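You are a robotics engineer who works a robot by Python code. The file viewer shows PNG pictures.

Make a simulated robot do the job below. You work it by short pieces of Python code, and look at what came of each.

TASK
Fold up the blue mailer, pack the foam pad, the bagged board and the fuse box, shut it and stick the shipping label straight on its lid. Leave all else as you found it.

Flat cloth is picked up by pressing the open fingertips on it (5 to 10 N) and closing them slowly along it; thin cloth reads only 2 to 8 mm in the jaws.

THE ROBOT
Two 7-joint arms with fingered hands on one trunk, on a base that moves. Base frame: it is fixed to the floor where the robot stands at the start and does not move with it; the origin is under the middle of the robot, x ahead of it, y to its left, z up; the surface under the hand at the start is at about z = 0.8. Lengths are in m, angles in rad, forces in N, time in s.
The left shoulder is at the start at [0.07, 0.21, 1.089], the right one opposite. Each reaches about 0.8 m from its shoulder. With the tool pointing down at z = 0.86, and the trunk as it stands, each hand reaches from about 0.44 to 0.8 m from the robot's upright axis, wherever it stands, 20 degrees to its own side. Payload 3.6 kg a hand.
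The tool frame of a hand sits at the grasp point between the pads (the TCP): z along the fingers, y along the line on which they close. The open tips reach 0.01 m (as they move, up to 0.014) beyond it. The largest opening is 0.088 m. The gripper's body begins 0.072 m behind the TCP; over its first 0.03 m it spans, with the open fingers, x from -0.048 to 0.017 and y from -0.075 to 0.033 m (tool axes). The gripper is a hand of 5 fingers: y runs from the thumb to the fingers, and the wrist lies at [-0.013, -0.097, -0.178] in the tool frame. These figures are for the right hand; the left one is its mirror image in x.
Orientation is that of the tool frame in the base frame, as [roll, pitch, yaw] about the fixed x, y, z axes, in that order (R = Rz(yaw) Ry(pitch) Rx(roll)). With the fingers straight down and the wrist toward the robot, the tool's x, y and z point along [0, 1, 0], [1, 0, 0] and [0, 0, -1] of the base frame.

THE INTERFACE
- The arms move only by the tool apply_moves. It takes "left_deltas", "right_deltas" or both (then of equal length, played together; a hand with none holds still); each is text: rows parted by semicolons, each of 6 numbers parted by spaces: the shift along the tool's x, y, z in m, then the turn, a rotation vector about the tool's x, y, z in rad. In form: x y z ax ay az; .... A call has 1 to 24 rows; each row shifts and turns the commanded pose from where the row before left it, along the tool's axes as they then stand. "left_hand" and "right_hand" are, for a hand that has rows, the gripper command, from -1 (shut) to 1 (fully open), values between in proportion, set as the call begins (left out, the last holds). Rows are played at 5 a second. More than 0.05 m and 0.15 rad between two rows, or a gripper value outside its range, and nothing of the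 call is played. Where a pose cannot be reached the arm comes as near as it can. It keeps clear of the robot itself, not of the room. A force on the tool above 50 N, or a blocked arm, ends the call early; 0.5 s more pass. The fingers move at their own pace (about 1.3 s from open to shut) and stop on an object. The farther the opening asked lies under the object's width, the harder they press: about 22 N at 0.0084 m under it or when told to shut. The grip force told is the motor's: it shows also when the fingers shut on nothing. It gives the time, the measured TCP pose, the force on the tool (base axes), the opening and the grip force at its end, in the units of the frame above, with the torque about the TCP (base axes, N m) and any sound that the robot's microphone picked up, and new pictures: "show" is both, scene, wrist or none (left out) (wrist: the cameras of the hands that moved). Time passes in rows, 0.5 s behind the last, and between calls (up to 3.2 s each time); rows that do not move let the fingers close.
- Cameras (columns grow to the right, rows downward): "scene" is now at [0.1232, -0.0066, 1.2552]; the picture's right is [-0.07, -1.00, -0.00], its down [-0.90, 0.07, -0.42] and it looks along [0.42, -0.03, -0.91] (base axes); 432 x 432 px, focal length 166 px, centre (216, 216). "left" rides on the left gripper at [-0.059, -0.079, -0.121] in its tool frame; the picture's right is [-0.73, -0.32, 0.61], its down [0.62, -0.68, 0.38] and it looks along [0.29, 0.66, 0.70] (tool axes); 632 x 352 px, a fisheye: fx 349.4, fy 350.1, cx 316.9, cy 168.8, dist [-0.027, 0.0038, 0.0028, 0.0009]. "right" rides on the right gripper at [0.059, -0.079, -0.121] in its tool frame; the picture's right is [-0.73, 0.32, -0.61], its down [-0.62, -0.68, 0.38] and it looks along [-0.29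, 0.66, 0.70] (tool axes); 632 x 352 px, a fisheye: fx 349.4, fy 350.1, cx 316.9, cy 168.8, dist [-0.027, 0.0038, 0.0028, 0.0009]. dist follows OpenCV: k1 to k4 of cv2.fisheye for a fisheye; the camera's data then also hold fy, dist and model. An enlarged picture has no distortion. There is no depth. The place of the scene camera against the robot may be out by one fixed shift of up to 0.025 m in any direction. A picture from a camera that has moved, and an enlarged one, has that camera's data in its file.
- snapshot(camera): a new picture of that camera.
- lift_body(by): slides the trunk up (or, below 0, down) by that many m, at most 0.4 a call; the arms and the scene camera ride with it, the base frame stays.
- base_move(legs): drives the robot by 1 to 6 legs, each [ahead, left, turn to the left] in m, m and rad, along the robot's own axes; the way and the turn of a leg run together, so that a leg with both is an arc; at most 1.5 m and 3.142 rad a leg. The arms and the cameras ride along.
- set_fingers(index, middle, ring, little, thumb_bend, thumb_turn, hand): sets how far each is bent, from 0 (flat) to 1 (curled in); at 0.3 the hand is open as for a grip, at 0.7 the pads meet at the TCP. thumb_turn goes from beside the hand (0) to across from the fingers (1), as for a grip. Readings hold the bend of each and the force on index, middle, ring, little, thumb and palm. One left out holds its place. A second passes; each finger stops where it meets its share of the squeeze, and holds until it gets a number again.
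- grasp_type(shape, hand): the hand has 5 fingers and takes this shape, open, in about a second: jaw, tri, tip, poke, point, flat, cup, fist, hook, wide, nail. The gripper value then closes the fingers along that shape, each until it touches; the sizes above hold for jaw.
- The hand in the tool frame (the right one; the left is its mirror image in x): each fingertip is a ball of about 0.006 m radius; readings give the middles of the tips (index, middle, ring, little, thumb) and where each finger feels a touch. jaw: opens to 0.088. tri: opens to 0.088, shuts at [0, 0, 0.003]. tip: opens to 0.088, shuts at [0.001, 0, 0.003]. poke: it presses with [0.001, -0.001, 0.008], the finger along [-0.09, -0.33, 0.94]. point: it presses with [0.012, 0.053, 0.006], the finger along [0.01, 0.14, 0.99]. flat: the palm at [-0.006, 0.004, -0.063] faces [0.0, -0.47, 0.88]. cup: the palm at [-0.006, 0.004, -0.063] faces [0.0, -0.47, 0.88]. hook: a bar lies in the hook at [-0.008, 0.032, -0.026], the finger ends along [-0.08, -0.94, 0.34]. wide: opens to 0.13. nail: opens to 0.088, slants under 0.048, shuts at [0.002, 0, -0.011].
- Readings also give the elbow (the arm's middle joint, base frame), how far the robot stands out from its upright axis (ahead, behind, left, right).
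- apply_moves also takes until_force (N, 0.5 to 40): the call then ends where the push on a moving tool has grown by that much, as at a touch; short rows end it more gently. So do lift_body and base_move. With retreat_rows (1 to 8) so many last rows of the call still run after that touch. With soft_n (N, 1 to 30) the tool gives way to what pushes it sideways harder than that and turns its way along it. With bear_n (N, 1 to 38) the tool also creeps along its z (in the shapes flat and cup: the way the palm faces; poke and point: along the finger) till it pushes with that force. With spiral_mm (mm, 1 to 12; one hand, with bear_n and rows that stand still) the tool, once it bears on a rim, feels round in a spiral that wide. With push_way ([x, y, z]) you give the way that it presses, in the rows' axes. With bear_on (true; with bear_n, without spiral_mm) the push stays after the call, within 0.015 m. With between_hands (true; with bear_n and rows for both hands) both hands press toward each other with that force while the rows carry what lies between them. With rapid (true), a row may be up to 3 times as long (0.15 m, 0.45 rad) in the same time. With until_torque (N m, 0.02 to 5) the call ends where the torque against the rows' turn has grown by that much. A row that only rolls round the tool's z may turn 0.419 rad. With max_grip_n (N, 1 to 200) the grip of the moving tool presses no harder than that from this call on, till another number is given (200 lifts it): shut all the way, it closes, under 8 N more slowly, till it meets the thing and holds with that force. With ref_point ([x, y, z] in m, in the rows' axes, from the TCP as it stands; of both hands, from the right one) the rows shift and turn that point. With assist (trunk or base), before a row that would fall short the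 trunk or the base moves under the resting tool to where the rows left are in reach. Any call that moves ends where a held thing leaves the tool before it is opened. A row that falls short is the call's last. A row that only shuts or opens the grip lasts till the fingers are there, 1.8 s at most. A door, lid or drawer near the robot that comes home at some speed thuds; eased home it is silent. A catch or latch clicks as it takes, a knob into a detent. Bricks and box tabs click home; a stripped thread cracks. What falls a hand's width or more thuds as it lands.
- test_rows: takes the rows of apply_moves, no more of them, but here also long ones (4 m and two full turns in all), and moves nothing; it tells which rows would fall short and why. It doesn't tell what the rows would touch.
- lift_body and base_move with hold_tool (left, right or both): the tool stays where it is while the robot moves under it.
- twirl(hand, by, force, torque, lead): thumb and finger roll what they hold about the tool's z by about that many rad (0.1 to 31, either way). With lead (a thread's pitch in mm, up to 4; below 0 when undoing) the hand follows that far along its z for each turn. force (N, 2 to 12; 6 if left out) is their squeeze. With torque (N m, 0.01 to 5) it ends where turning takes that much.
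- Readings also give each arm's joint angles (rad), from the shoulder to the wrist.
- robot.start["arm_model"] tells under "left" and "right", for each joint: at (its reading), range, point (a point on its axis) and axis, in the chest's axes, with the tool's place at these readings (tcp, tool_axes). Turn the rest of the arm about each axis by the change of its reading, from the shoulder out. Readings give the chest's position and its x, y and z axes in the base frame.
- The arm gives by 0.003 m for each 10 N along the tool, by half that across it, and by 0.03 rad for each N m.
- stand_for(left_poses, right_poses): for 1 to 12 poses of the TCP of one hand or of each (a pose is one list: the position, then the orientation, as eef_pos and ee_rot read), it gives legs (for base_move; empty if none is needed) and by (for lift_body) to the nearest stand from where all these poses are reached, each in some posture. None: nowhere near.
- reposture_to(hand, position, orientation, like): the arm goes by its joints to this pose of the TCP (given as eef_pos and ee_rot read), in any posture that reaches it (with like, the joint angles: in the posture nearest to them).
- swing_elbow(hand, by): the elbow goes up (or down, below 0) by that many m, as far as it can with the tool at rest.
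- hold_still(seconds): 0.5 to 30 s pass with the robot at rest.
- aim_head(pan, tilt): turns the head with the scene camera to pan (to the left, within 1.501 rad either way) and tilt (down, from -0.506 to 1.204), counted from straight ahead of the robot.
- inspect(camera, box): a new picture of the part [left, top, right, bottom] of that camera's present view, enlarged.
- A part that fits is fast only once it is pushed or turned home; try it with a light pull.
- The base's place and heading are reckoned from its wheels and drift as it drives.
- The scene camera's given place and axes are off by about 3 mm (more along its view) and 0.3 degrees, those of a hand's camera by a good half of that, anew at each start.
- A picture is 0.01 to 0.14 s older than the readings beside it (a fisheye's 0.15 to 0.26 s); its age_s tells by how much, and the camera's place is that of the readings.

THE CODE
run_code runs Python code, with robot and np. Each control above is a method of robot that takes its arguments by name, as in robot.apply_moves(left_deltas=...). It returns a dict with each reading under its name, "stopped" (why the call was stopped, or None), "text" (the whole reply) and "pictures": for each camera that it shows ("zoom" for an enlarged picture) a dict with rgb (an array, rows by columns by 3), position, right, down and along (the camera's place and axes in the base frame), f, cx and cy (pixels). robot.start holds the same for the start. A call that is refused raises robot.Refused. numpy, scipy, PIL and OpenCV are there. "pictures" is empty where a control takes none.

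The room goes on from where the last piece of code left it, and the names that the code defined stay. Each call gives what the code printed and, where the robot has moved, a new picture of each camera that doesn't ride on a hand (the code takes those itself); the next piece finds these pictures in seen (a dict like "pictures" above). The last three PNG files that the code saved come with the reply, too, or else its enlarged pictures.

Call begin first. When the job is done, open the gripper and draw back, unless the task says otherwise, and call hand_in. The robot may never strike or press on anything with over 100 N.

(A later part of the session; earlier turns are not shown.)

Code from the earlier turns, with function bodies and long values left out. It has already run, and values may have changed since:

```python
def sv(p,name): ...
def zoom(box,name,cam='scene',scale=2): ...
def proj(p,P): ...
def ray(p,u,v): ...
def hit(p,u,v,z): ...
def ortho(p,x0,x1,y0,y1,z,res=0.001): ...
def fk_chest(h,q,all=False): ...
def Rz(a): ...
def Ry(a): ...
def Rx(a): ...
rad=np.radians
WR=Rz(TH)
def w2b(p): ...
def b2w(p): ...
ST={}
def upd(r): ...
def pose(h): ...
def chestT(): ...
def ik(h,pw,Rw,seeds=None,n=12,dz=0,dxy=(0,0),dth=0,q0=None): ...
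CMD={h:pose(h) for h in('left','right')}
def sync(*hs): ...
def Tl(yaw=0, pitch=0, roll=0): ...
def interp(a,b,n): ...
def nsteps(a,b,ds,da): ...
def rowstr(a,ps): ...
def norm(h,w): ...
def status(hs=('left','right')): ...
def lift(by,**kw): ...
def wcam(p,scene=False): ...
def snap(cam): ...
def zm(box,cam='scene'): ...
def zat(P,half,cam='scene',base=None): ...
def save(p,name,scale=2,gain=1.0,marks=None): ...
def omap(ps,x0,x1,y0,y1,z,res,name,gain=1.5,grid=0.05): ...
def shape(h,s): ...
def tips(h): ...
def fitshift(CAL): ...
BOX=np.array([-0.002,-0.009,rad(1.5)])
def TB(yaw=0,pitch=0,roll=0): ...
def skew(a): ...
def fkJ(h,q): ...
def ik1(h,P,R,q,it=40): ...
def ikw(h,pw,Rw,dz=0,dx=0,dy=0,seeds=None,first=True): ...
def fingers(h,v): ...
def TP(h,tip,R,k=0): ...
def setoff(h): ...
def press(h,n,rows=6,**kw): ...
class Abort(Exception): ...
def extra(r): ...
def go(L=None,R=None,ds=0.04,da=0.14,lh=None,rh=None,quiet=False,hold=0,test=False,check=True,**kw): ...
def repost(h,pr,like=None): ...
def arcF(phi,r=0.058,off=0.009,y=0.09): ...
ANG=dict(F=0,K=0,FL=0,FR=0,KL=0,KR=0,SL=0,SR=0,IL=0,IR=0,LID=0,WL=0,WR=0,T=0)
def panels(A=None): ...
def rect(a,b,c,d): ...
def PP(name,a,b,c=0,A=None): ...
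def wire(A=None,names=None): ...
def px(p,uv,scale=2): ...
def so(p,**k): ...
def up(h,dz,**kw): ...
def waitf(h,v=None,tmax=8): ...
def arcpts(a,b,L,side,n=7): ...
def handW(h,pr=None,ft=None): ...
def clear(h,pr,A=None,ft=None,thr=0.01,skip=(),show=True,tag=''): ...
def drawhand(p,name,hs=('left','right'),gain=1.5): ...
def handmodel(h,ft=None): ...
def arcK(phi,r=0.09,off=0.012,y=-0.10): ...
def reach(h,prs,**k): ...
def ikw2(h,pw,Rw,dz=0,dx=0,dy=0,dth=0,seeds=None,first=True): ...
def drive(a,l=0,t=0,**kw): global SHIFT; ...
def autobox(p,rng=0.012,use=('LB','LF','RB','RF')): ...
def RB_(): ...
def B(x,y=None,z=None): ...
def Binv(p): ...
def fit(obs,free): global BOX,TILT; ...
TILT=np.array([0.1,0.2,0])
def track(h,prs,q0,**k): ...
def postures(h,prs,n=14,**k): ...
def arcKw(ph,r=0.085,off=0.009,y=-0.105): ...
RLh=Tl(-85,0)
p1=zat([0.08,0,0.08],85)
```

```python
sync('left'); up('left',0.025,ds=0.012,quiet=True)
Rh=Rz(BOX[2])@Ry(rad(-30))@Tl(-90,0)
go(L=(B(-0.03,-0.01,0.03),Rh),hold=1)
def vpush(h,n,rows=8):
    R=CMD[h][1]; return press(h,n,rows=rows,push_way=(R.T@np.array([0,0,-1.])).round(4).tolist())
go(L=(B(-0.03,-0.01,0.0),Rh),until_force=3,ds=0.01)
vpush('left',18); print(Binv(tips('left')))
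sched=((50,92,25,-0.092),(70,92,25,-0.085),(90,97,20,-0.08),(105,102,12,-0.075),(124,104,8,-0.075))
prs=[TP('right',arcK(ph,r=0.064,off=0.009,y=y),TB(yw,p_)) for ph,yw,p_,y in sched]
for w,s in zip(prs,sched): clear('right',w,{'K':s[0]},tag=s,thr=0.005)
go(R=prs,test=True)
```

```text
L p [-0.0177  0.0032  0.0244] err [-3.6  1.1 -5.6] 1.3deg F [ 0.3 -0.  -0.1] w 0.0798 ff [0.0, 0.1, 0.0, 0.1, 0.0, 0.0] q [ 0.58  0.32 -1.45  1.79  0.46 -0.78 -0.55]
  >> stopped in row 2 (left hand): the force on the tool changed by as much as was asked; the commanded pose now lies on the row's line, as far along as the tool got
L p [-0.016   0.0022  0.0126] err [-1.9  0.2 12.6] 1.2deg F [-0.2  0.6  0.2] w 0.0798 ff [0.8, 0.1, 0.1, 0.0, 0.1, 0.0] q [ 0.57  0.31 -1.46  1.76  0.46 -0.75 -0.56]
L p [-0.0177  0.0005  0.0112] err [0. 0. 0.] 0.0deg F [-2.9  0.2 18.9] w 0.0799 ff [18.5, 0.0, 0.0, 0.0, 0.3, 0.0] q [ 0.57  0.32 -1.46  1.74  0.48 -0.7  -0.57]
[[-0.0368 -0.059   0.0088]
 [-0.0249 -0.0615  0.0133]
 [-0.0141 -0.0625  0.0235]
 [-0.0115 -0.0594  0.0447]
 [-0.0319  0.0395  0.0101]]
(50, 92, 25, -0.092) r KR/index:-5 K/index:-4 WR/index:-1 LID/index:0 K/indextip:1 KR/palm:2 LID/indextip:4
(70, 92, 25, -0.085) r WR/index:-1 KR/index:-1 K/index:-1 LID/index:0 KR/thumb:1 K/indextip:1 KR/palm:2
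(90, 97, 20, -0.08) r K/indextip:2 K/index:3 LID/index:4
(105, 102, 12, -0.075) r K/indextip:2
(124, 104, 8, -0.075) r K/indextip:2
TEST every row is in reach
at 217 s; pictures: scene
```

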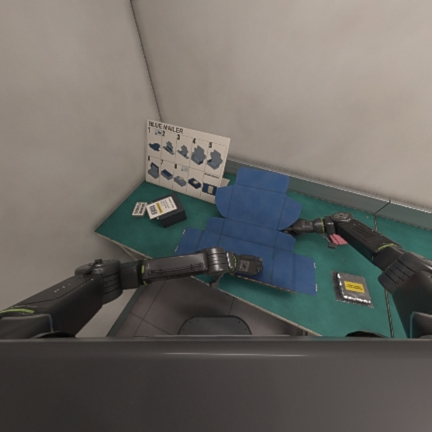

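```python
def rotabout(h,c,Rm):
    p,R=CMD[h]; return (c+Rm@(p-c),Rm@R)
sync('left'); go(L=rotabout('left',tips('left')[0],Rx(rad(-1.8))),hold=1); vpush('left',20)
go(R=TP('right',arcK(36,r=0.068,off=0.009,y=-0.08),TB(92,22)),ds=0.01,quiet=True)
sched=((55,92,25),(72,93,25),(90,97,20),(105,101,13),(115,103,10),(124,104,8))
for ph,yw,pt in sched:
    go(R=TP('right',arcK(ph,r=0.064,off=0.009,y=-0.08),TB(yw,pt)),ds=0.008,hold=3,quiet=True)
    print(ph,(WR.T@ST['right_mean force']).round(2),Binv(tips('right')[0]),ST['right_finger forces'],ST['left_finger forces'],(WR.T@ST['left_wrist_force']).round(1))
p1=zat([0.02,0,0.1],95); save(p1,'a.png',gain=1.5,marks=wire({'K':124,'LID':0})+[tips('right')[0]])
save(snap('right'),'b.png',gain=1.3)
```

```text
L p [-0.0169  0.0009  0.0111] err [0.8 0.3 1.4] 0.6deg F [ 1.2 -1.3 22.3] w 0.0804 ff [19.5, 0.0, 0.1, 0.0, 2.6, 0.1] q [ 0.56  0.32 -1.46  1.74  0.48 -0.67 -0.57]
L p [-0.0169  0.0016  0.0109] err [0. 0. 0.] 0.0deg F [-0.2 -1.5 21. ] w 0.0786 ff [14.0, 0.0, 0.0, 0.0, 6.6, 0.1] q [ 0.56  0.32 -1.46  1.74  0.48 -0.68 -0.57]
55 [0.73 0.4  0.06] [ 0.1205 -0.0792  0.0486] [1.2, 0.1, 0.0, 0.0, 0.0, 0.0] [13.8, 0.1, 0.0, 0.1, 6.4, 0.1] [ 0.6 -1.  21.6]
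72 [ 1.82 -0.49 -1.25] [ 0.1069 -0.0769  0.0606] [2.0, 0.1, 0.0, 0.0, 0.1, 0.0] [13.5, 0.1, 0.0, 0.1, 6.2, 0.1] [-1.7 -0.8 20. ]
90 [ 1.82  0.77 -2.11] [ 0.0887 -0.0793  0.0651] [2.5, 0.0, 0.0, 0.0, 0.0, 0.0] [13.6, 0.1, 0.0, 0.1, 6.7, 0.0] [-0.8  0.1 20.3]
105 [ 2.52 -0.83 -0.98] [ 0.0711 -0.0778  0.0654] [2.9, 0.1, 0.0, 0.0, 0.0, 0.1] [13.8, 0.0, 0.1, 0.0, 6.6, 0.0] [-1.5  0.1 20.1]
115 [ 3.1  -0.98 -0.36] [ 0.0612 -0.0769  0.0649] [3.0, 0.1, 0.0, 0.0, 0.0, 0.0] [13.6, 0.1, 0.0, 0.0, 6.9, 0.0] [-1.3 -0.5 20.4]
124 [2.91 0.04 0.27] [ 0.0518 -0.0755  0.0609] [3.2, 0.1, 0.1, 0.1, 0.0, 0.1] [13.6, 0.1, 0.0, 0.1, 6.8, 0.0] [-1.7 -0.9 20.8]
at 232 s; pictures: scene, a.png, b.png
```

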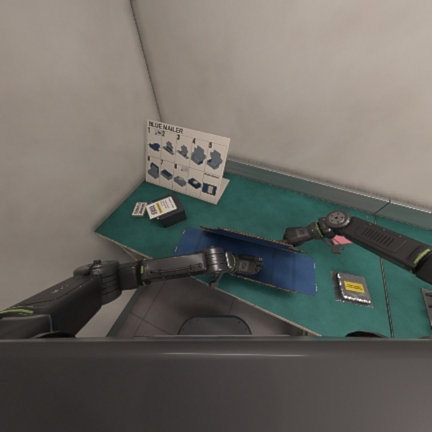

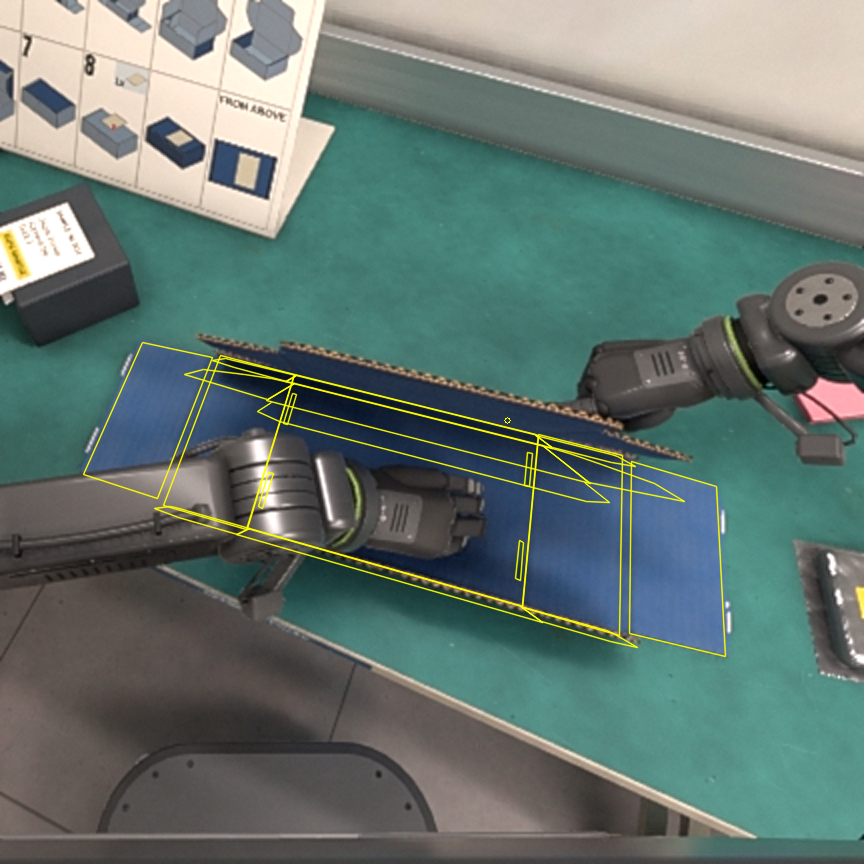

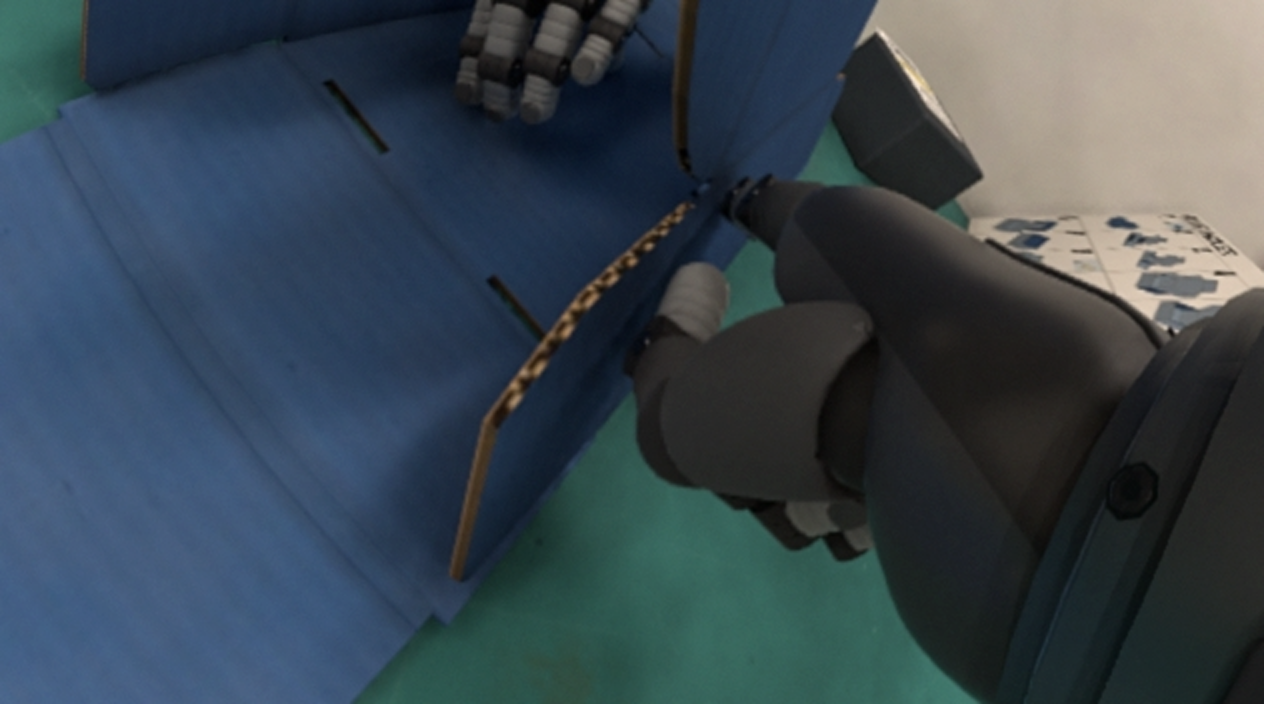

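```python
go(R=[TP('right',arcK(ph,r=0.064,off=0.009,y=-0.08),TB(yw,pt)) for ph,yw,pt in((105,101,13),(90,97,20),(72,95,22))],ds=0.01,hold=3)
p1=zat([0.05,0,0.1],95); save(p1,'a.png',gain=1.5)
```

```text
R p [ 0.143  -0.1218  0.0116] err [-1.3  0.7 -2.6] 0.7deg F [-0.5 -0.7 -0.1] w 0.0368 ff [0.0, 0.1, 0.0, 0.1, 0.0, 0.0] q [ 0.54  0.92 -0.99  1.08  2.37 -1.09 -1.92]
at 236 s; pictures: scene, a.png
```

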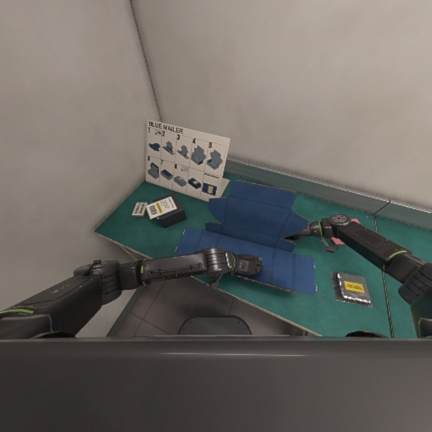

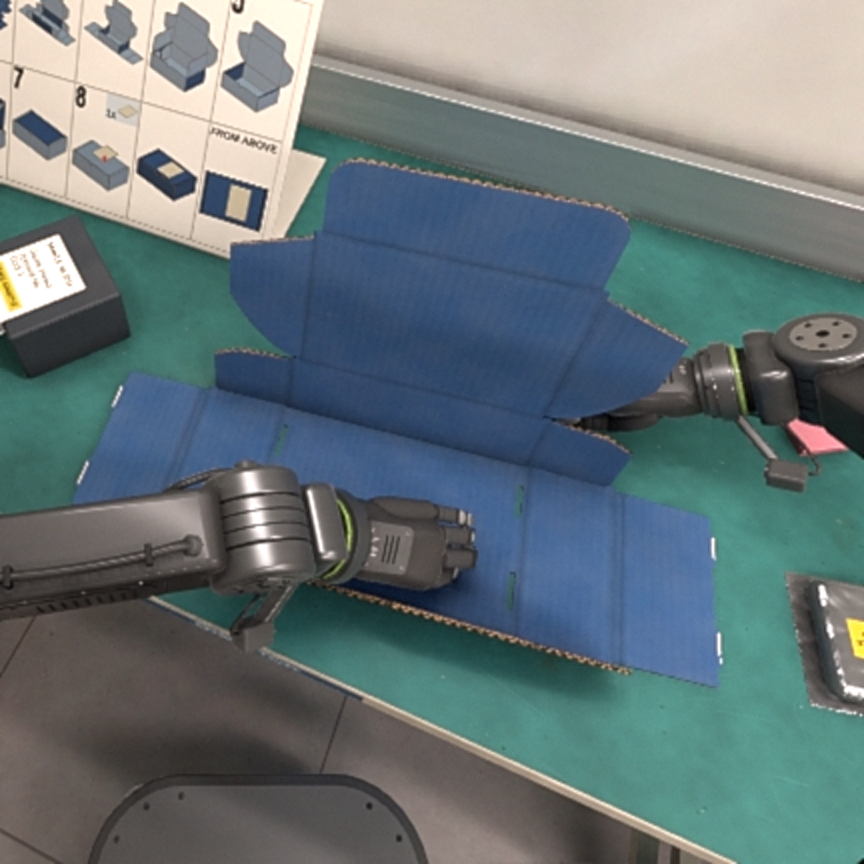

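```python
autobox(p1)
fit([(p1,(294,357),'K',0.075,0.113),(p1,(553,420),'K',0.075,-0.113),(p1,(317,232),'LID',0.151,0.105),(p1,(609,290),'LID',0.151,-0.105),(p1,(685,343),'WR',0.066,0.122),(p1,(231,244),'WL',0.066,0.122),(p1,(628,451),'KR',0.071,0.057)],['K','LID'])
save(p1,'a.png',gain=1.5,marks=wire())
```

```text
slots found 3
BOX [0.0153 0.0142] 3.9 TILT 0.0 [0. 0.] {} res mm [ 0.3  0.1 -0.2  0.2 -0.  -0.2]
BOX [0.0153 0.0142] 3.9 TILT 0.0 [0. 0.] {'K': 83.5, 'LID': 0.1} res mm [-2.3  0.5 -1.6 -1.  -3.1 -0.9 -1.1  1.8  3.5 -2.3 -2.4 -1.7  2.2  0.3]
at 236 s; pictures: a.png
```

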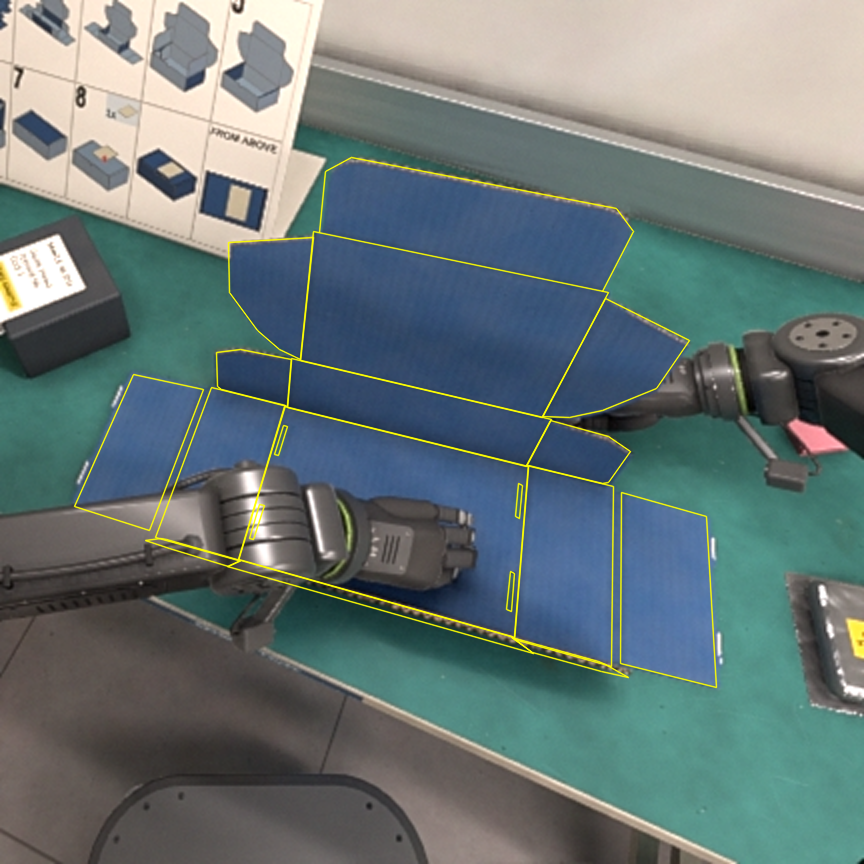

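```python
go(R=[TP('right',arcK(ph,r=0.064,off=0.009,y=-0.08),TB(yw,pt)) for ph,yw,pt in((90,97,20),(105,101,13),(118,103,10),(130,104,7))],ds=0.008,hold=5)
go(R=[TP('right',arcK(ph,r=0.064,off=0.009,y=-0.08),TB(yw,pt)) for ph,yw,pt in((105,101,13),(90,97,20),(72,95,22))],ds=0.01,hold=3)
p1=zat([0.05,0,0.1],95); autobox(p1); save(p1,'a.png',gain=1.5,marks=wire({'K':89}))
```

```text
R p [ 0.0927 -0.1312  0.0291] err [-2.1  0.3 -0.4] 0.4deg F [ 1.5 -0.6  1.9] w 0.0374 ff [2.4, 0.0, 0.0, 0.1, 0.1, 0.0] q [ 0.6   1.11 -1.15  1.51  2.07 -0.93 -1.63]
R p [ 0.1416 -0.1224  0.0119] err [-3.1 -0.4 -2.3] 0.8deg F [-0.7  0.2  0.2] w 0.0382 ff [0.1, 0.0, 0.1, 0.1, 0.0, 0.0] q [ 0.54  0.92 -0.99  1.09  2.36 -1.09 -1.91]
slots found 3
BOX [0.0151 0.0141] 3.8 TILT 0.0 [0. 0.] {} res mm [ 0.3  0.1 -0.2 -0.1 -0.1 -0. ]
at 243 s; pictures: scene, a.png
```

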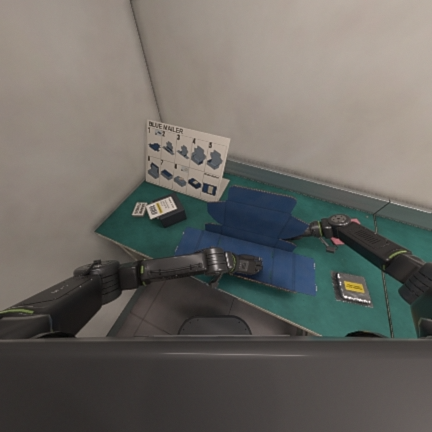

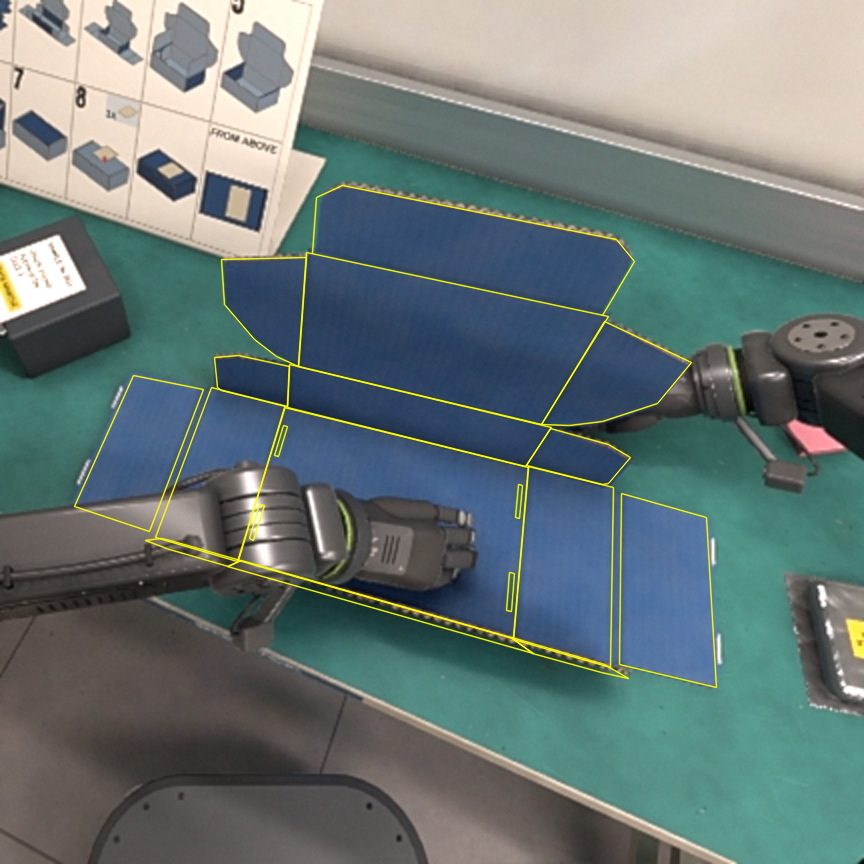

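```python
ANG.update(K=88.7,LID=0,F=70)
def earp(name,e,r=0.056,z=0.03,off=0.009): return PP(name,r,z,-off,{name:e})
sched=((-8,100,5),(20,100,5),(50,95,5),(80,88,5),(105,82,5),(125,80,5))
prs=[TP('right',earp('KR',e),TB(yw,pt)) for e,yw,pt in sched]
for w,s in zip(prs,sched): clear('right',w,{'KR':max(0,s[0])},tag=s,thr=0.008)
pre=[TP('right',B(0.105,-0.13,0.055),TB(95,18)),TP('right',B(0.10,-0.165,0.035),TB(98,8))]
for w in pre: clear('right',w)
clear('left',pose('left'),{'KR':125})
go(R=pre+prs,test=True)
```

```text
(-8, 100, 5) r 
(20, 100, 5) r KR/indextip:1 KR/index:6
(50, 95, 5) r KR/indextip:-2
(80, 88, 5) r KR/indextip:-4 KR/index:7
(105, 82, 5) r KR/indextip:-5 KR/index:6
(125, 80, 5) r KR/indextip:-6 KR/index:4
 r 
 r 
 l base/indextip:-2 base/thumbtip:-2 table/indextip:1 table/thumbtip:1 base/middletip:4 table/middletip:7 base/thumb:7 base/index:8 table/thumb:10
TEST every row is in reach
at 245 s; pictures: scene
```

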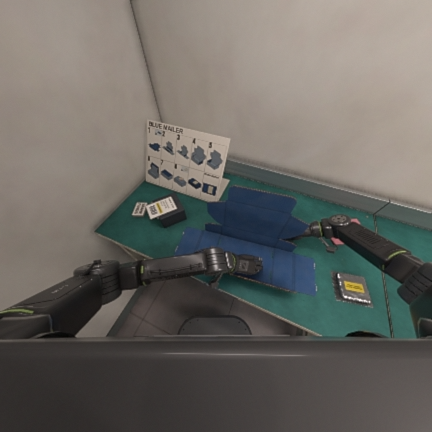

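```python
setoff('right')
pre=[TP('right',B(0.105,-0.13,0.055),TB(95,18)),TP('right',B(0.10,-0.165,0.035),TB(98,8))]
go(R=pre,ds=0.015,quiet=True)
sched=((-8,100,5),(10,100,5),(30,100,5),(50,95,5),(65,92,5),(80,88,5),(95,84,5),(110,82,5),(124,80,5))
go(R=[TP('right',earp('KR',e),TB(yw,pt)) for e,yw,pt in sched],ds=0.01,hold=4)
print(ST['right_mean force'],Binv(tips('right')[0]))
p1=zat(B(0.04,-0.08,0.03),45); save(p1,'a.png',gain=1.5,marks=wire({'KR':124}))
go(R=TP('right',B(0.02,-0.17,0.035),TB(80,5)),ds=0.012,hold=3)
p1=zat(B(0.04,-0.08,0.03),45); save(p1,'b.png',gain=1.5,marks=wire({'KR':89}))
```

```text
right tips [[0.0046, 0.084, -0.0239], [-0.0078, -0.0063, -0.0477], [-0.0215, -0.0076, -0.0535], [-0.0307, -0.0074, -0.0559], [0.0088, 0.0294, -0.029]] [0.0, 1.0, 1.0, 1.0, 1.0, 0.94]
R p [ 0.0394 -0.1546 -0.0005] err [-3.6  0.1 -1.7] 0.3deg F [-0.6 -1.3  0.3] w 0.0377 ff [1.0, 0.1, 0.0, 0.0, 0.0, 0.1] q [ 0.4   1.29 -1.24  1.78  2.03 -0.38 -1.34]
[0.5, -0.91, 0.26] [ 0.025  -0.0902  0.0279]
R p [ 0.0407 -0.2357  0.0036] err [-1.5  0.1 -0.3] 0.5deg F [-0.2 -0.5 -0.1] w 0.0379 ff [0.1, 0.1, 0.0, 0.0, 0.0, 0.0] q [ 0.16  1.41 -1.04  1.68  2.47 -0.5  -1.83]
at 257 s; pictures: scene, a.png, b.png
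```

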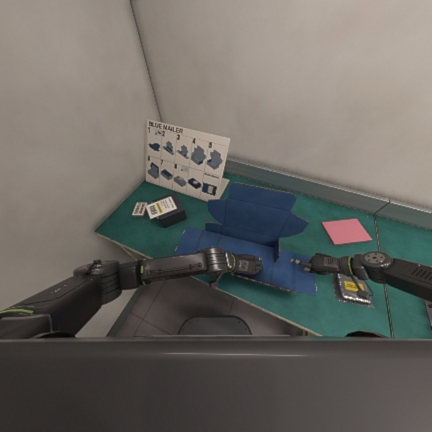

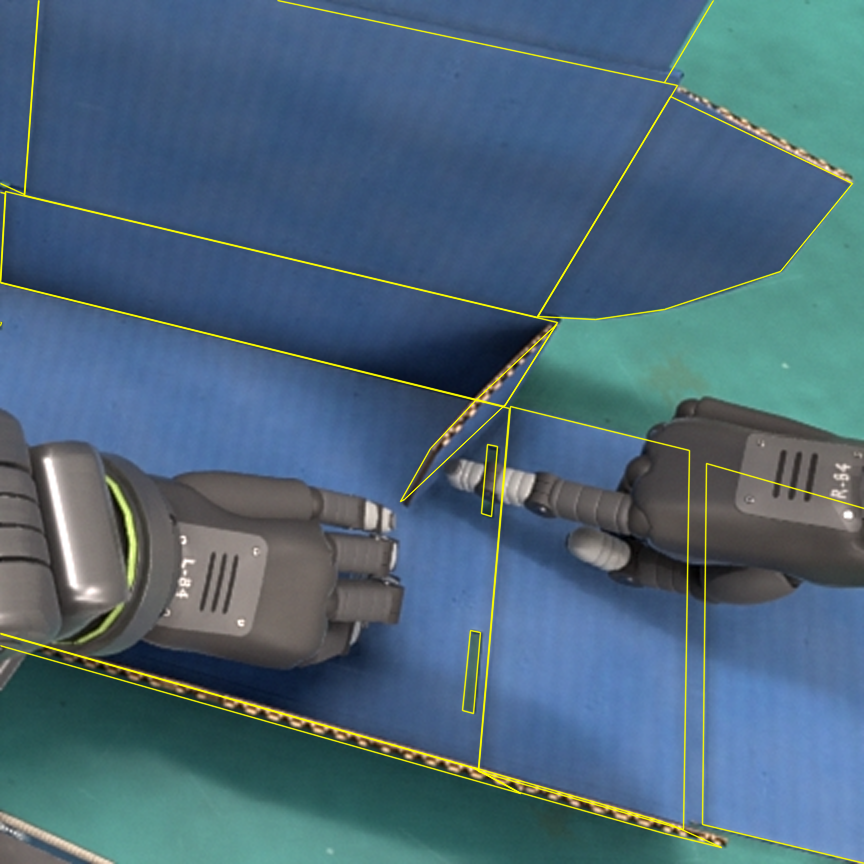

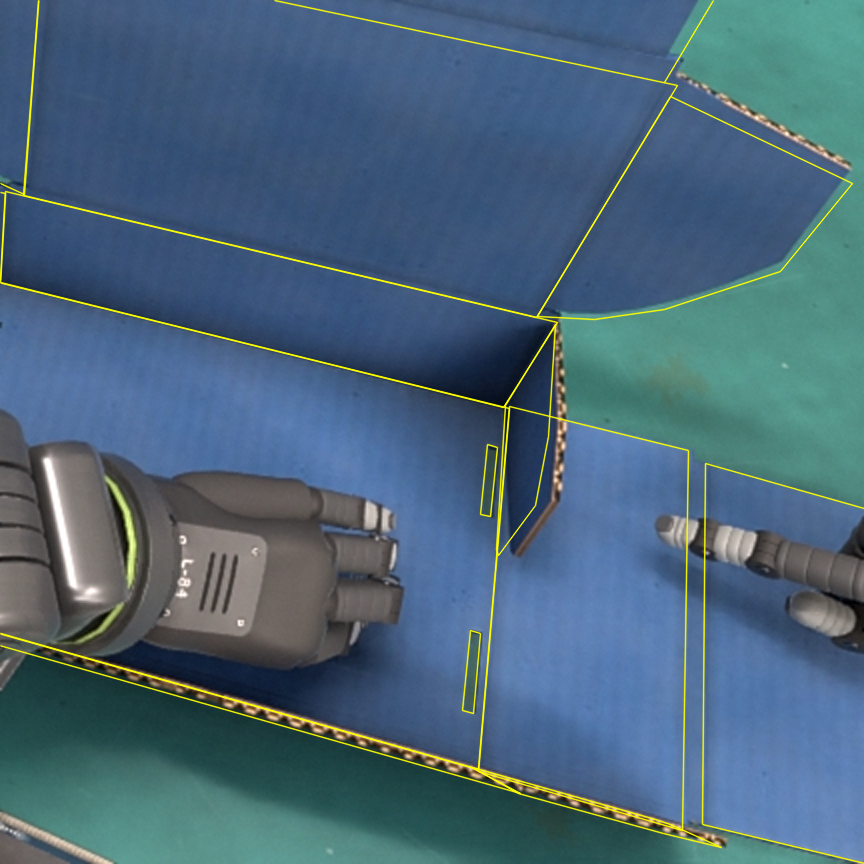

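```python
ANG['K']=87.5
go(R=[TP('right',earp('KR',e),TB(80,5)) for e in(85,100,115,125,134)],ds=0.01,hold=4)
go(R=TP('right',B(0.02,-0.17,0.035),TB(80,5)),ds=0.012,hold=3)
p1=zat(B(0.04,-0.08,0.03),45); save(p1,'b.png',gain=1.5,marks=wire({'KR':92}))
ANG['KR']=92
def arcF(phi,r=0.06,off=0.009,y=-0.04):
    a=rad(phi); return B(-0.077-r*np.cos(a)-off*np.sin(a), y, 0.002+r*np.sin(a)-off*np.cos(a))
Rh=Rz(BOX[2])@Ry(rad(-6))@Tl(-90,0)
clear('left',(B(0.008,0.01,0.011),Rh),{'F':126})
for yw in(30,45):
    prs=[TP('right',arcF(ph),TB(yw,0)) for ph in(55,90,126)]
    for w,ph in zip(prs,(55,90,126)): clear('right',w,{'F':max(70,ph)},tag=(yw,ph),thr=0.005)
    go(R=[TP('right',B(-0.05,-0.23,0.13),TB(70,0)),TP('right',B(-0.14,-0.06,0.13),TB(yw,0))]+prs,test=True)
```

```text
R p [ 0.044  -0.1455 -0.0007] err [-4.1  0.2 -2.8] 0.4deg F [ 0.2 -1.1 -1. ] w 0.0375 ff [1.0, 0.0, 0.1, 0.0, 0.1, 0.1] q [ 0.44  1.27 -1.26  1.77  1.99 -0.38 -1.29]
R p [ 0.0416 -0.236   0.0032] err [-0.6 -0.2 -0.7] 0.4deg F [-0.6  0.4 -0.4] w 0.0371 ff [0.1, 0.0, 0.0, 0.0, 0.0, 0.0] q [ 0.18  1.41 -1.05  1.67  2.47 -0.5  -1.83]
 l base/indextip:-2 base/middletip:-1 base/thumbtip:0 table/indextip:1 table/middletip:1 table/thumbtip:2 base/ringtip:4 table/ringtip:7
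(30, 55) r 
(30, 90) r F/indextip:0
(30, 126) r F/indextip:2
TEST right hand would fall short: row 8, 9, 10, 11 (row 8: joint 4 at its end (1 is at the shoulder); short by 0.034 m and 0.087 rad; another posture of the arm reaches the last pose; with assist the robot looks for a place from which the rows are in reach)
(45, 55) r 
(45, 90) r F/indextip:-1
(45, 126) r F/indextip:1
TEST right hand would fall short: row 8, 9, 10 (row 8: joint 4 at its end (1 is at the shoulder); short by 0.036 m and 0.07 rad; another posture of the arm reaches the last pose; with assist the robot looks for a place from which the rows are in reach)
at 266 s; pictures: scene, b.png
```

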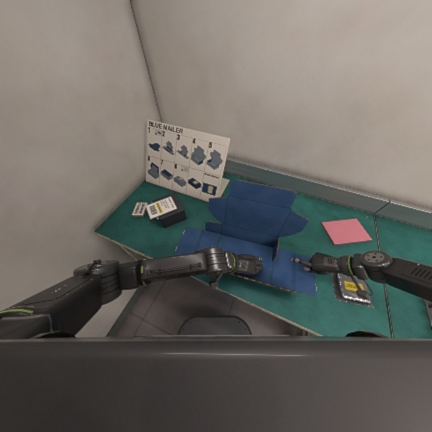

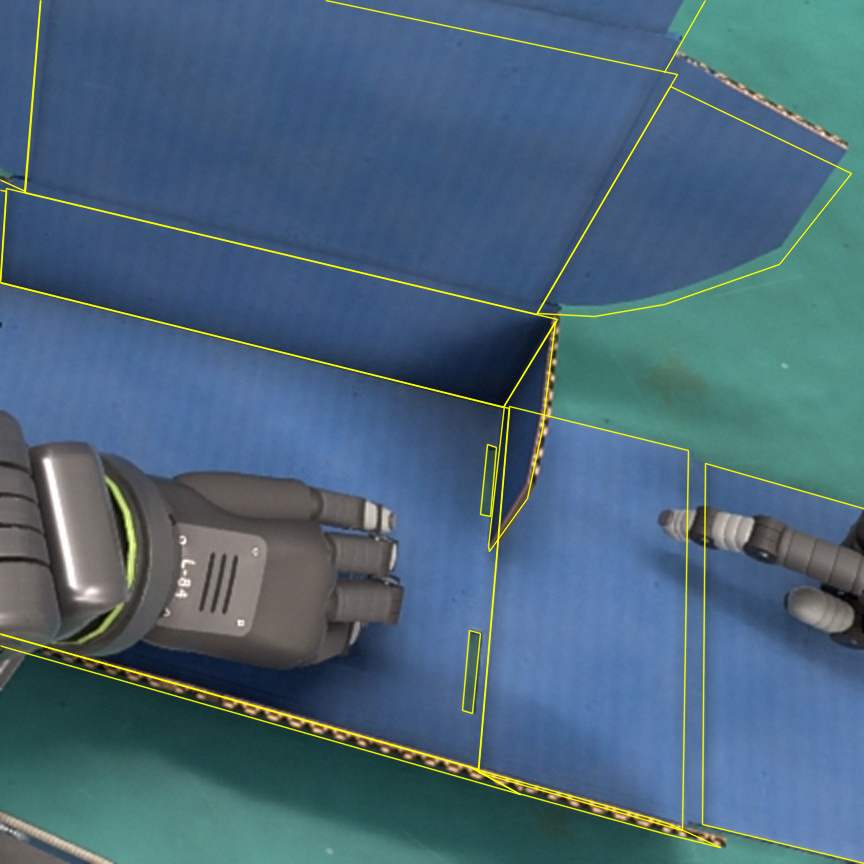

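```python
ANG.update(K=85.5,KR=91)
sync('left'); go(L=(CMD['left'][0]+[0.01,0,0.03],Rz(BOX[2])@Ry(rad(-15))@Tl(-90,0)),ds=0.015,quiet=True)
go(L=[(B(-0.01,0.02,0.12),Rz(BOX[2])@Ry(rad(-15))@Tl(-90,0))],R=TP('right',B(0.0,-0.2,0.13),TB(75,5)))
drive(0,0,-0.33,hold_tool='both'); lift(0.08,hold_tool='both'); status()
p1=zat(B(0.02,0,0.05),75); autobox(p1); save(p1,'a.png',gain=1.5,marks=wire())
```

```text
L p [0.0074 0.0335 0.1137] err [ 3.6  0.1 -6.3] 1.0deg F [-0.1  0.8  0.1] w 0.0823 ff [0.1, 0.0, 0.1, 0.0, 0.1, 0.0] q [ 0.86  0.34 -1.36  1.86  0.99 -1.02 -0.56]
R p [ 0.018  -0.2662  0.1003] err [0.8 0.2 1.4] 0.4deg F [-0.3 -0.5 -0.2] w 0.0371 ff [0.0, 0.0, 0.1, 0.1, 0.0, 0.1] q [ 0.2   1.79 -1.14  1.98  2.88 -0.43 -2.04]
robot [-0.3863 -0.0022  0.    ] 0.01
L p [0.0067 0.0311 0.1133] err [0. 0. 0.] 0.0deg F [-0.7 -0.2 -0.1] w 0.0823 ff [0.0, 0.0, 0.0, 0.0, 0.0, 0.0] q [ 0.63  0.68 -1.31  1.94  0.76 -0.81 -0.4 ]
R p [ 0.0153 -0.27    0.0991] err [0. 0. 0.] 0.0deg F [ 0.   0.7 -0.4] w 0.0371 ff [0.0, 0.0, 0.0, 0.0, 0.0, 0.0] q [ 0.3   1.1  -0.82  1.66  1.8  -0.84 -1.34]
slots found 2
BOX [0.0141 0.0121] 3.3 TILT 0.0 [0. 0.] {} res mm [ 0.2  0.  -0.2  0. ]
at 277 s; pictures: scene, a.png
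```

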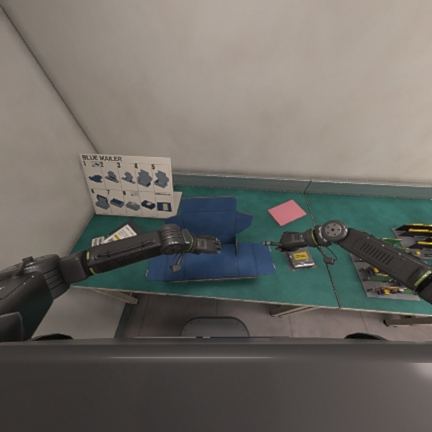

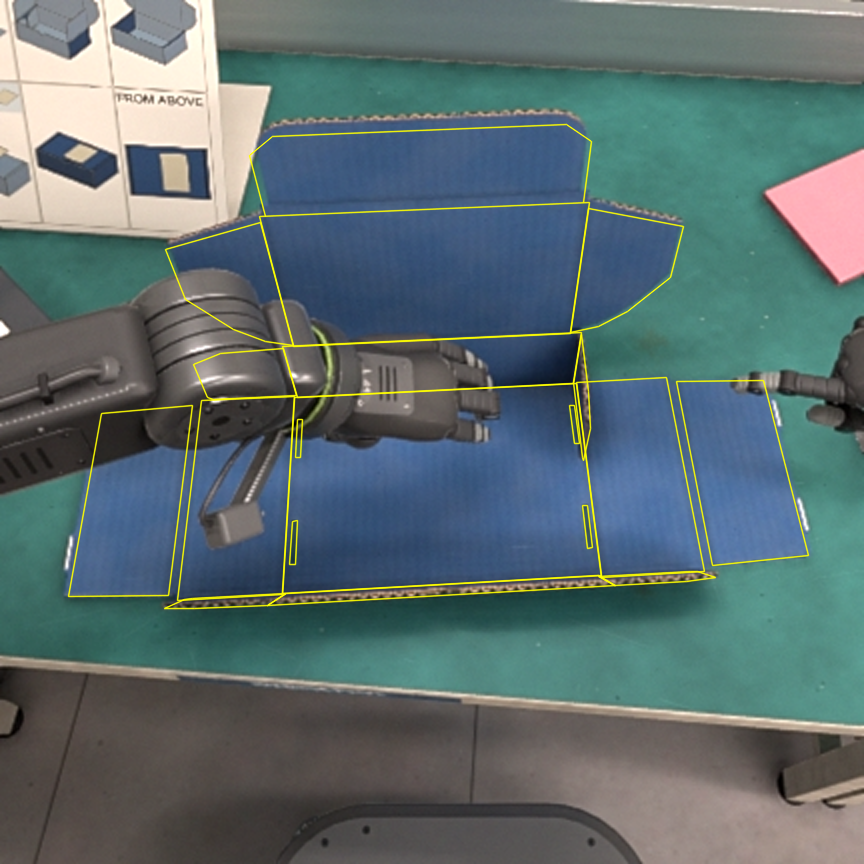

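```python
pa=zat(B(0.04,-0.08,0.1),50); upd(robot.hold_still(seconds=20)); pb=zat(B(0.04,-0.08,0.1),50)
save(pa,'a.png',gain=1.5,marks=wire({'K':84})); save(pb,'b.png',gain=1.5,marks=wire({'K':84}))
```

```text
at 297 s; pictures: scene, a.png, b.png
```

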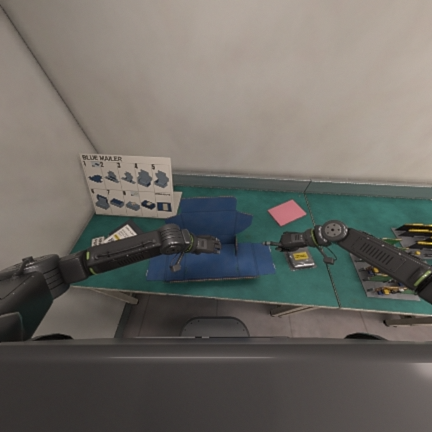

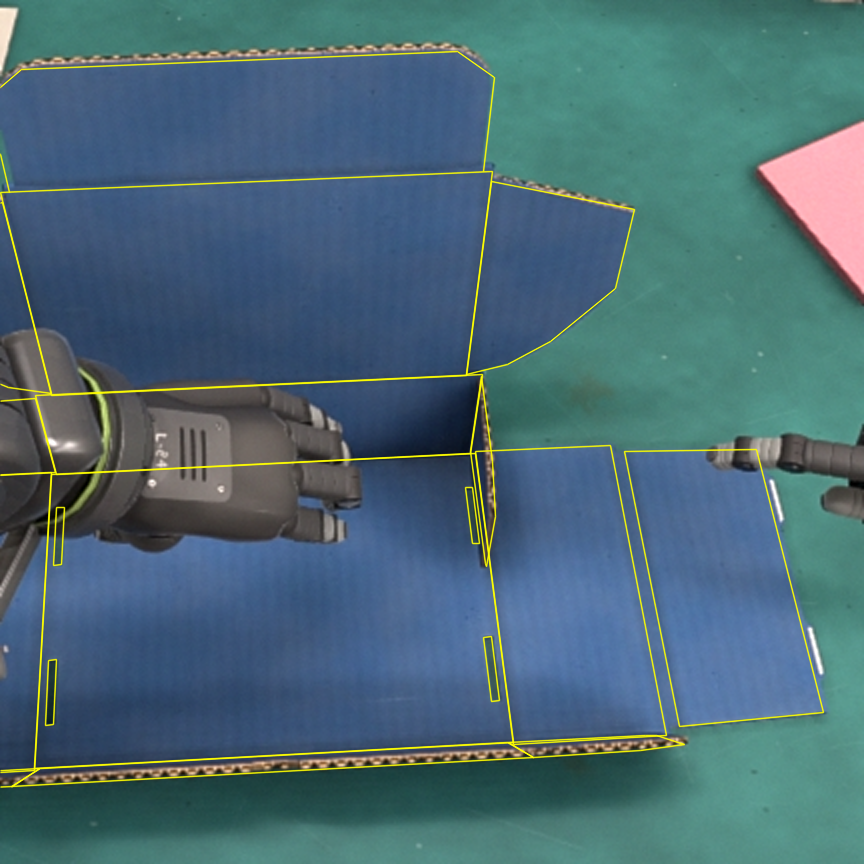

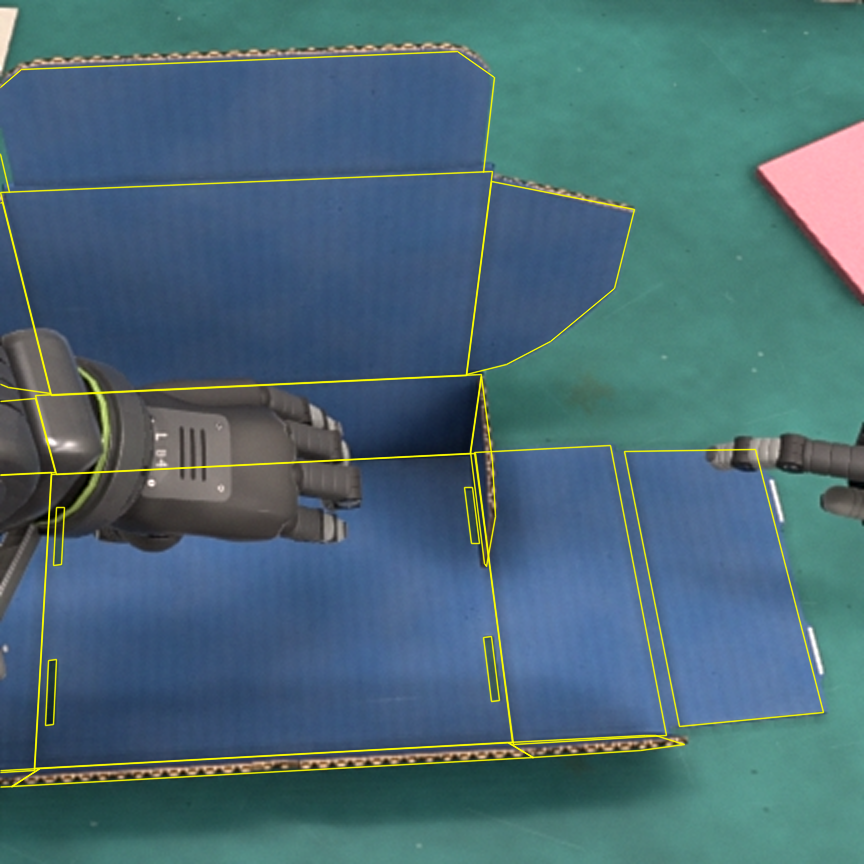

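```python
ANG.update(K=84,F=71.5)
def holdbase(h,x,y,lean=6,n=16,tilt=1.8,z0=0.03,yaw=90):
    sg=-1 if h=='left' else 1
    Rh=Rz(BOX[2])@Rx(rad(sg*tilt))@Ry(rad(-lean))@Tl(sg*yaw,0)
    a=h[0].upper()
    go(**{a:(B(x,y,z0),Rh)},ds=0.025,hold=1,quiet=True)
    go(**{a:(B(x,y,-0.003),Rh)},until_force=3,ds=0.01,quiet=True)
    vpush(h,n)
holdbase('left',0.006,0.01)
setoff('right')
prs=[TP('right',arcF(ph),TB(38,0)) for ph in(55,90,126)]
go(R=[TP('right',B(-0.1,-0.21,0.13),TB(70,0)),TP('right',B(-0.14,-0.06,0.12),TB(45,0))]+prs,test=True)
```

```text
>> stopped in row 4 (left hand): the force on the tool changed by as much as was asked; the commanded pose now lies on the row's line, as far along as the tool got
L p [0.0212 0.0218 0.0116] err [0. 0. 0.] 0.0deg F [-2.7  0.5 17.7] w 0.0801 ff [0.1, 5.5, 0.0, 0.0, 11.3, 0.0] q [ 0.62  0.52 -1.4   1.44  1.18 -0.57 -0.81]
right tips [[0.0001, 0.0824, -0.0268], [-0.0078, -0.0063, -0.0477], [-0.0215, -0.0076, -0.0535], [-0.0307, -0.0074, -0.0559], [0.0088, 0.0294, -0.029]] [0.0, 1.0, 1.0, 1.0, 1.0, 0.94]
TEST every row is in reach
at 302 s; pictures: scene
```

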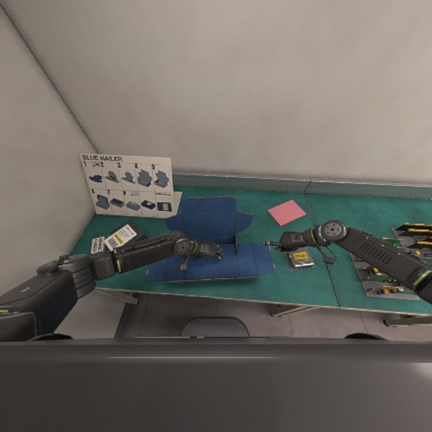

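```python
upd(robot.set_fingers(hand='right',index=0.06)); waitf('right')
go(R=[TP('right',B(-0.1,-0.21,0.13),TB(70,0)),TP('right',B(-0.14,-0.06,0.12),TB(45,0)),TP('right',arcF(52),TB(38,0))],quiet=True)
go(R=[TP('right',arcF(ph),TB(38,0)) for ph in(70,85,100,112,124)],ds=0.008,hold=4)
t_=Binv(tips('right')[0]); print(t_, np.degrees(np.arctan2(t_[2]-0.002,-0.077-t_[0]))+8)
p1=zat(B(-0.03,0,0.03),55); save(p1,'a.png',gain=1.5,marks=wire({'F':124}))
go(R=[TP('right',arcF(ph),TB(38,0)) for ph in(105,85,65)],ds=0.01,hold=4)
p1=zat(B(-0.03,0,0.03),55); save(p1,'b.png',gain=1.5,marks=wire({'F':89}))
```

```text
right tips [[0.0089, 0.0746, -0.0144], [-0.0078, -0.0063, -0.0477], [-0.0215, -0.0076, -0.0535], [-0.0307, -0.0074, -0.0559], [0.0088, 0.0294, -0.029]] [0.06, 1.0, 1.0, 1.0, 1.0, 0.94]
R p [-0.0817 -0.086   0.0437] err [2.8 0.6 1.3] 0.8deg F [-1.2 -0.1  1.7] w 0.0319 ff [2.8, 0.0, 0.0, 0.0, 0.1, 0.0] q [-0.16  0.64 -0.78  2.04  0.16 -0.81  0.24]
[-0.0478 -0.0395  0.0588] 125.231297606938
R p [-0.1429 -0.0901  0.0386] err [1.1 0.  0.4] 0.2deg F [ 0.3 -0.2 -0.2] w 0.0352 ff [0.0, 0.0, 0.0, 0.1, 0.0, 0.0] q [-0.35  0.67 -0.77  2.12 -0.01 -0.77  0.3 ]
at 319 s; pictures: scene, a.png, b.png
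```

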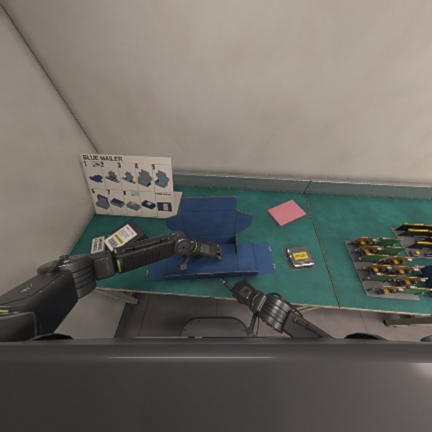

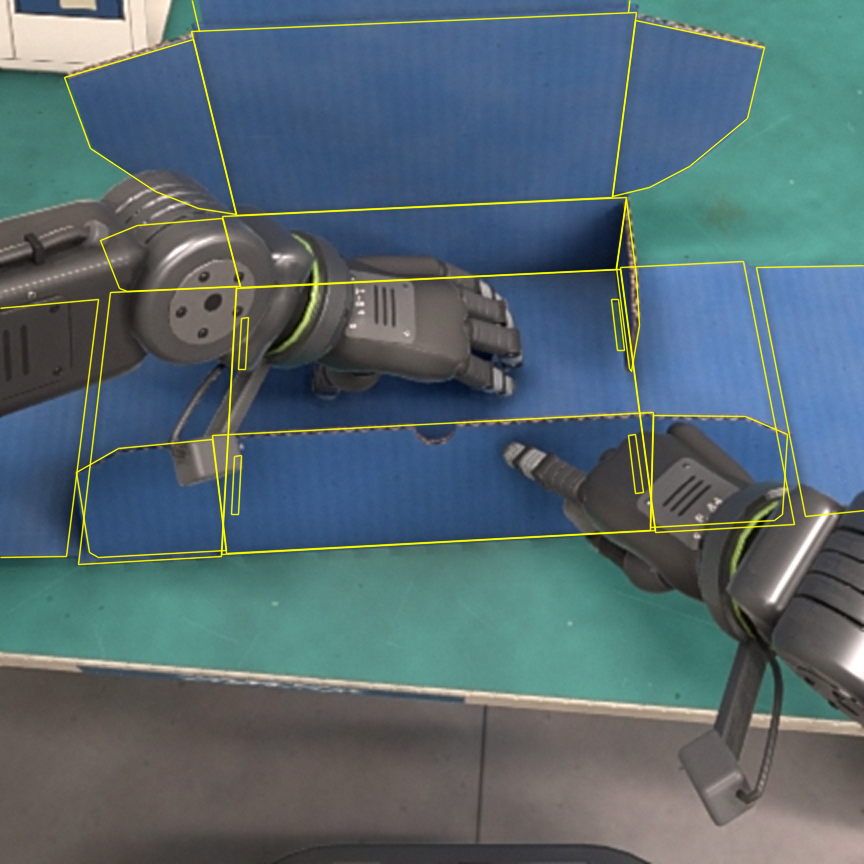

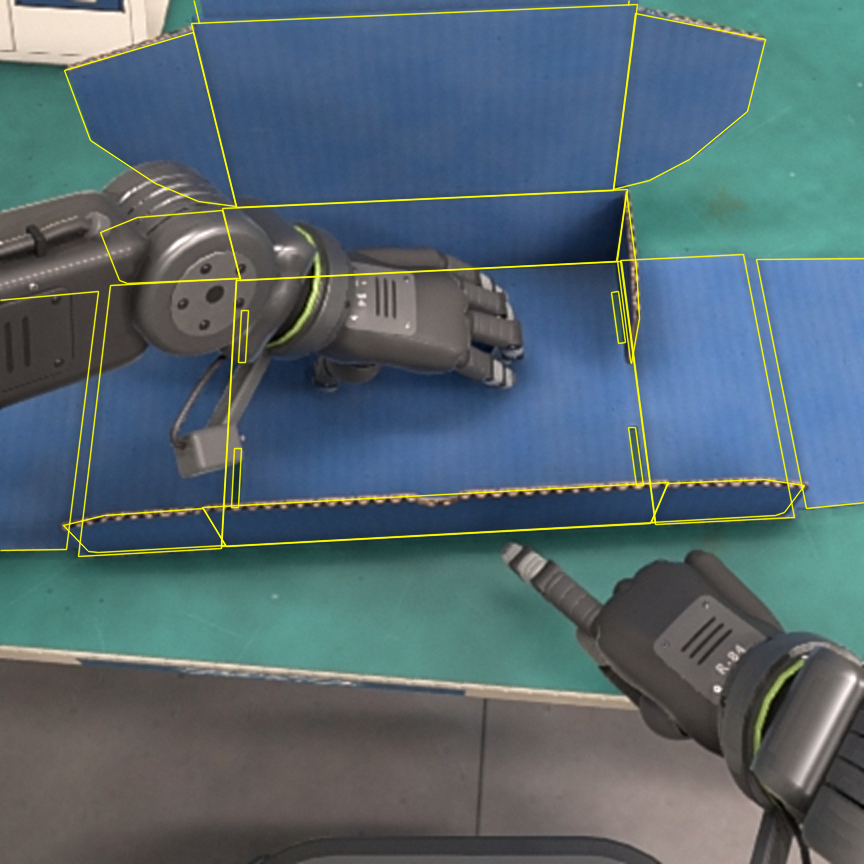

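```python
go(R=[TP('right',arcF(ph),TB(38,0)) for ph in(85,100,114,126.5)],ds=0.008,hold=4,quiet=True)
go(R=[TP('right',arcF(ph),TB(38,0)) for ph in(105,85,65)],ds=0.01,hold=1,quiet=True)
ANG['F']=90.5; setoff('right')
schedF=((-10,35,3),(10,40,3),(30,50,3),(50,60,3),(65,68,3),(80,76,3),(95,82,3),(110,88,3),(122,90,3),(133,92,3))
prs=[TP('right',earp('FR',e),TB(yw,pt)) for e,yw,pt in schedF]
for w,s in zip(prs,schedF): clear('right',w,{'FR':max(0,s[0])},tag=s,thr=0.008)
clear('left',pose('left'),{'FR':133})
pre=[TP('right',B(-0.115,-0.165,0.035),TB(35,3))]
go(R=pre+prs,test=True)
```

```text
right tips [[0.0238, 0.0735, -0.0264], [-0.0078, -0.0063, -0.0477], [-0.0215, -0.0076, -0.0535], [-0.0307, -0.0074, -0.0559], [0.0088, 0.0294, -0.029]] [0.06, 1.0, 1.0, 1.0, 1.0, 0.94]
(-10, 35, 3) r 
(10, 40, 3) r FR/indextip:1 FR/index:3
(30, 50, 3) r FR/indextip:1 FR/index:4
(50, 60, 3) r FR/indextip:1 FR/index:5
(65, 68, 3) r FR/indextip:1 FR/index:5
(80, 76, 3) r FR/indextip:1 FR/index:5
(95, 82, 3) r FR/indextip:1 FR/index:5
(110, 88, 3) r FR/indextip:1 FR/index:6
(122, 90, 3) r FR/indextip:1 FR/index:6
(133, 92, 3) r FR/indextip:1 KR/middle:3 FR/index:6
 l base/thumbtip:-3 table/thumbtip:0 base/indextip:0 base/middletip:1 table/indextip:2 table/middletip:4 base/ringtip:5 table/ringtip:8 base/thumb:9
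TEST every row is in reach
at 327 s; pictures: scene
```

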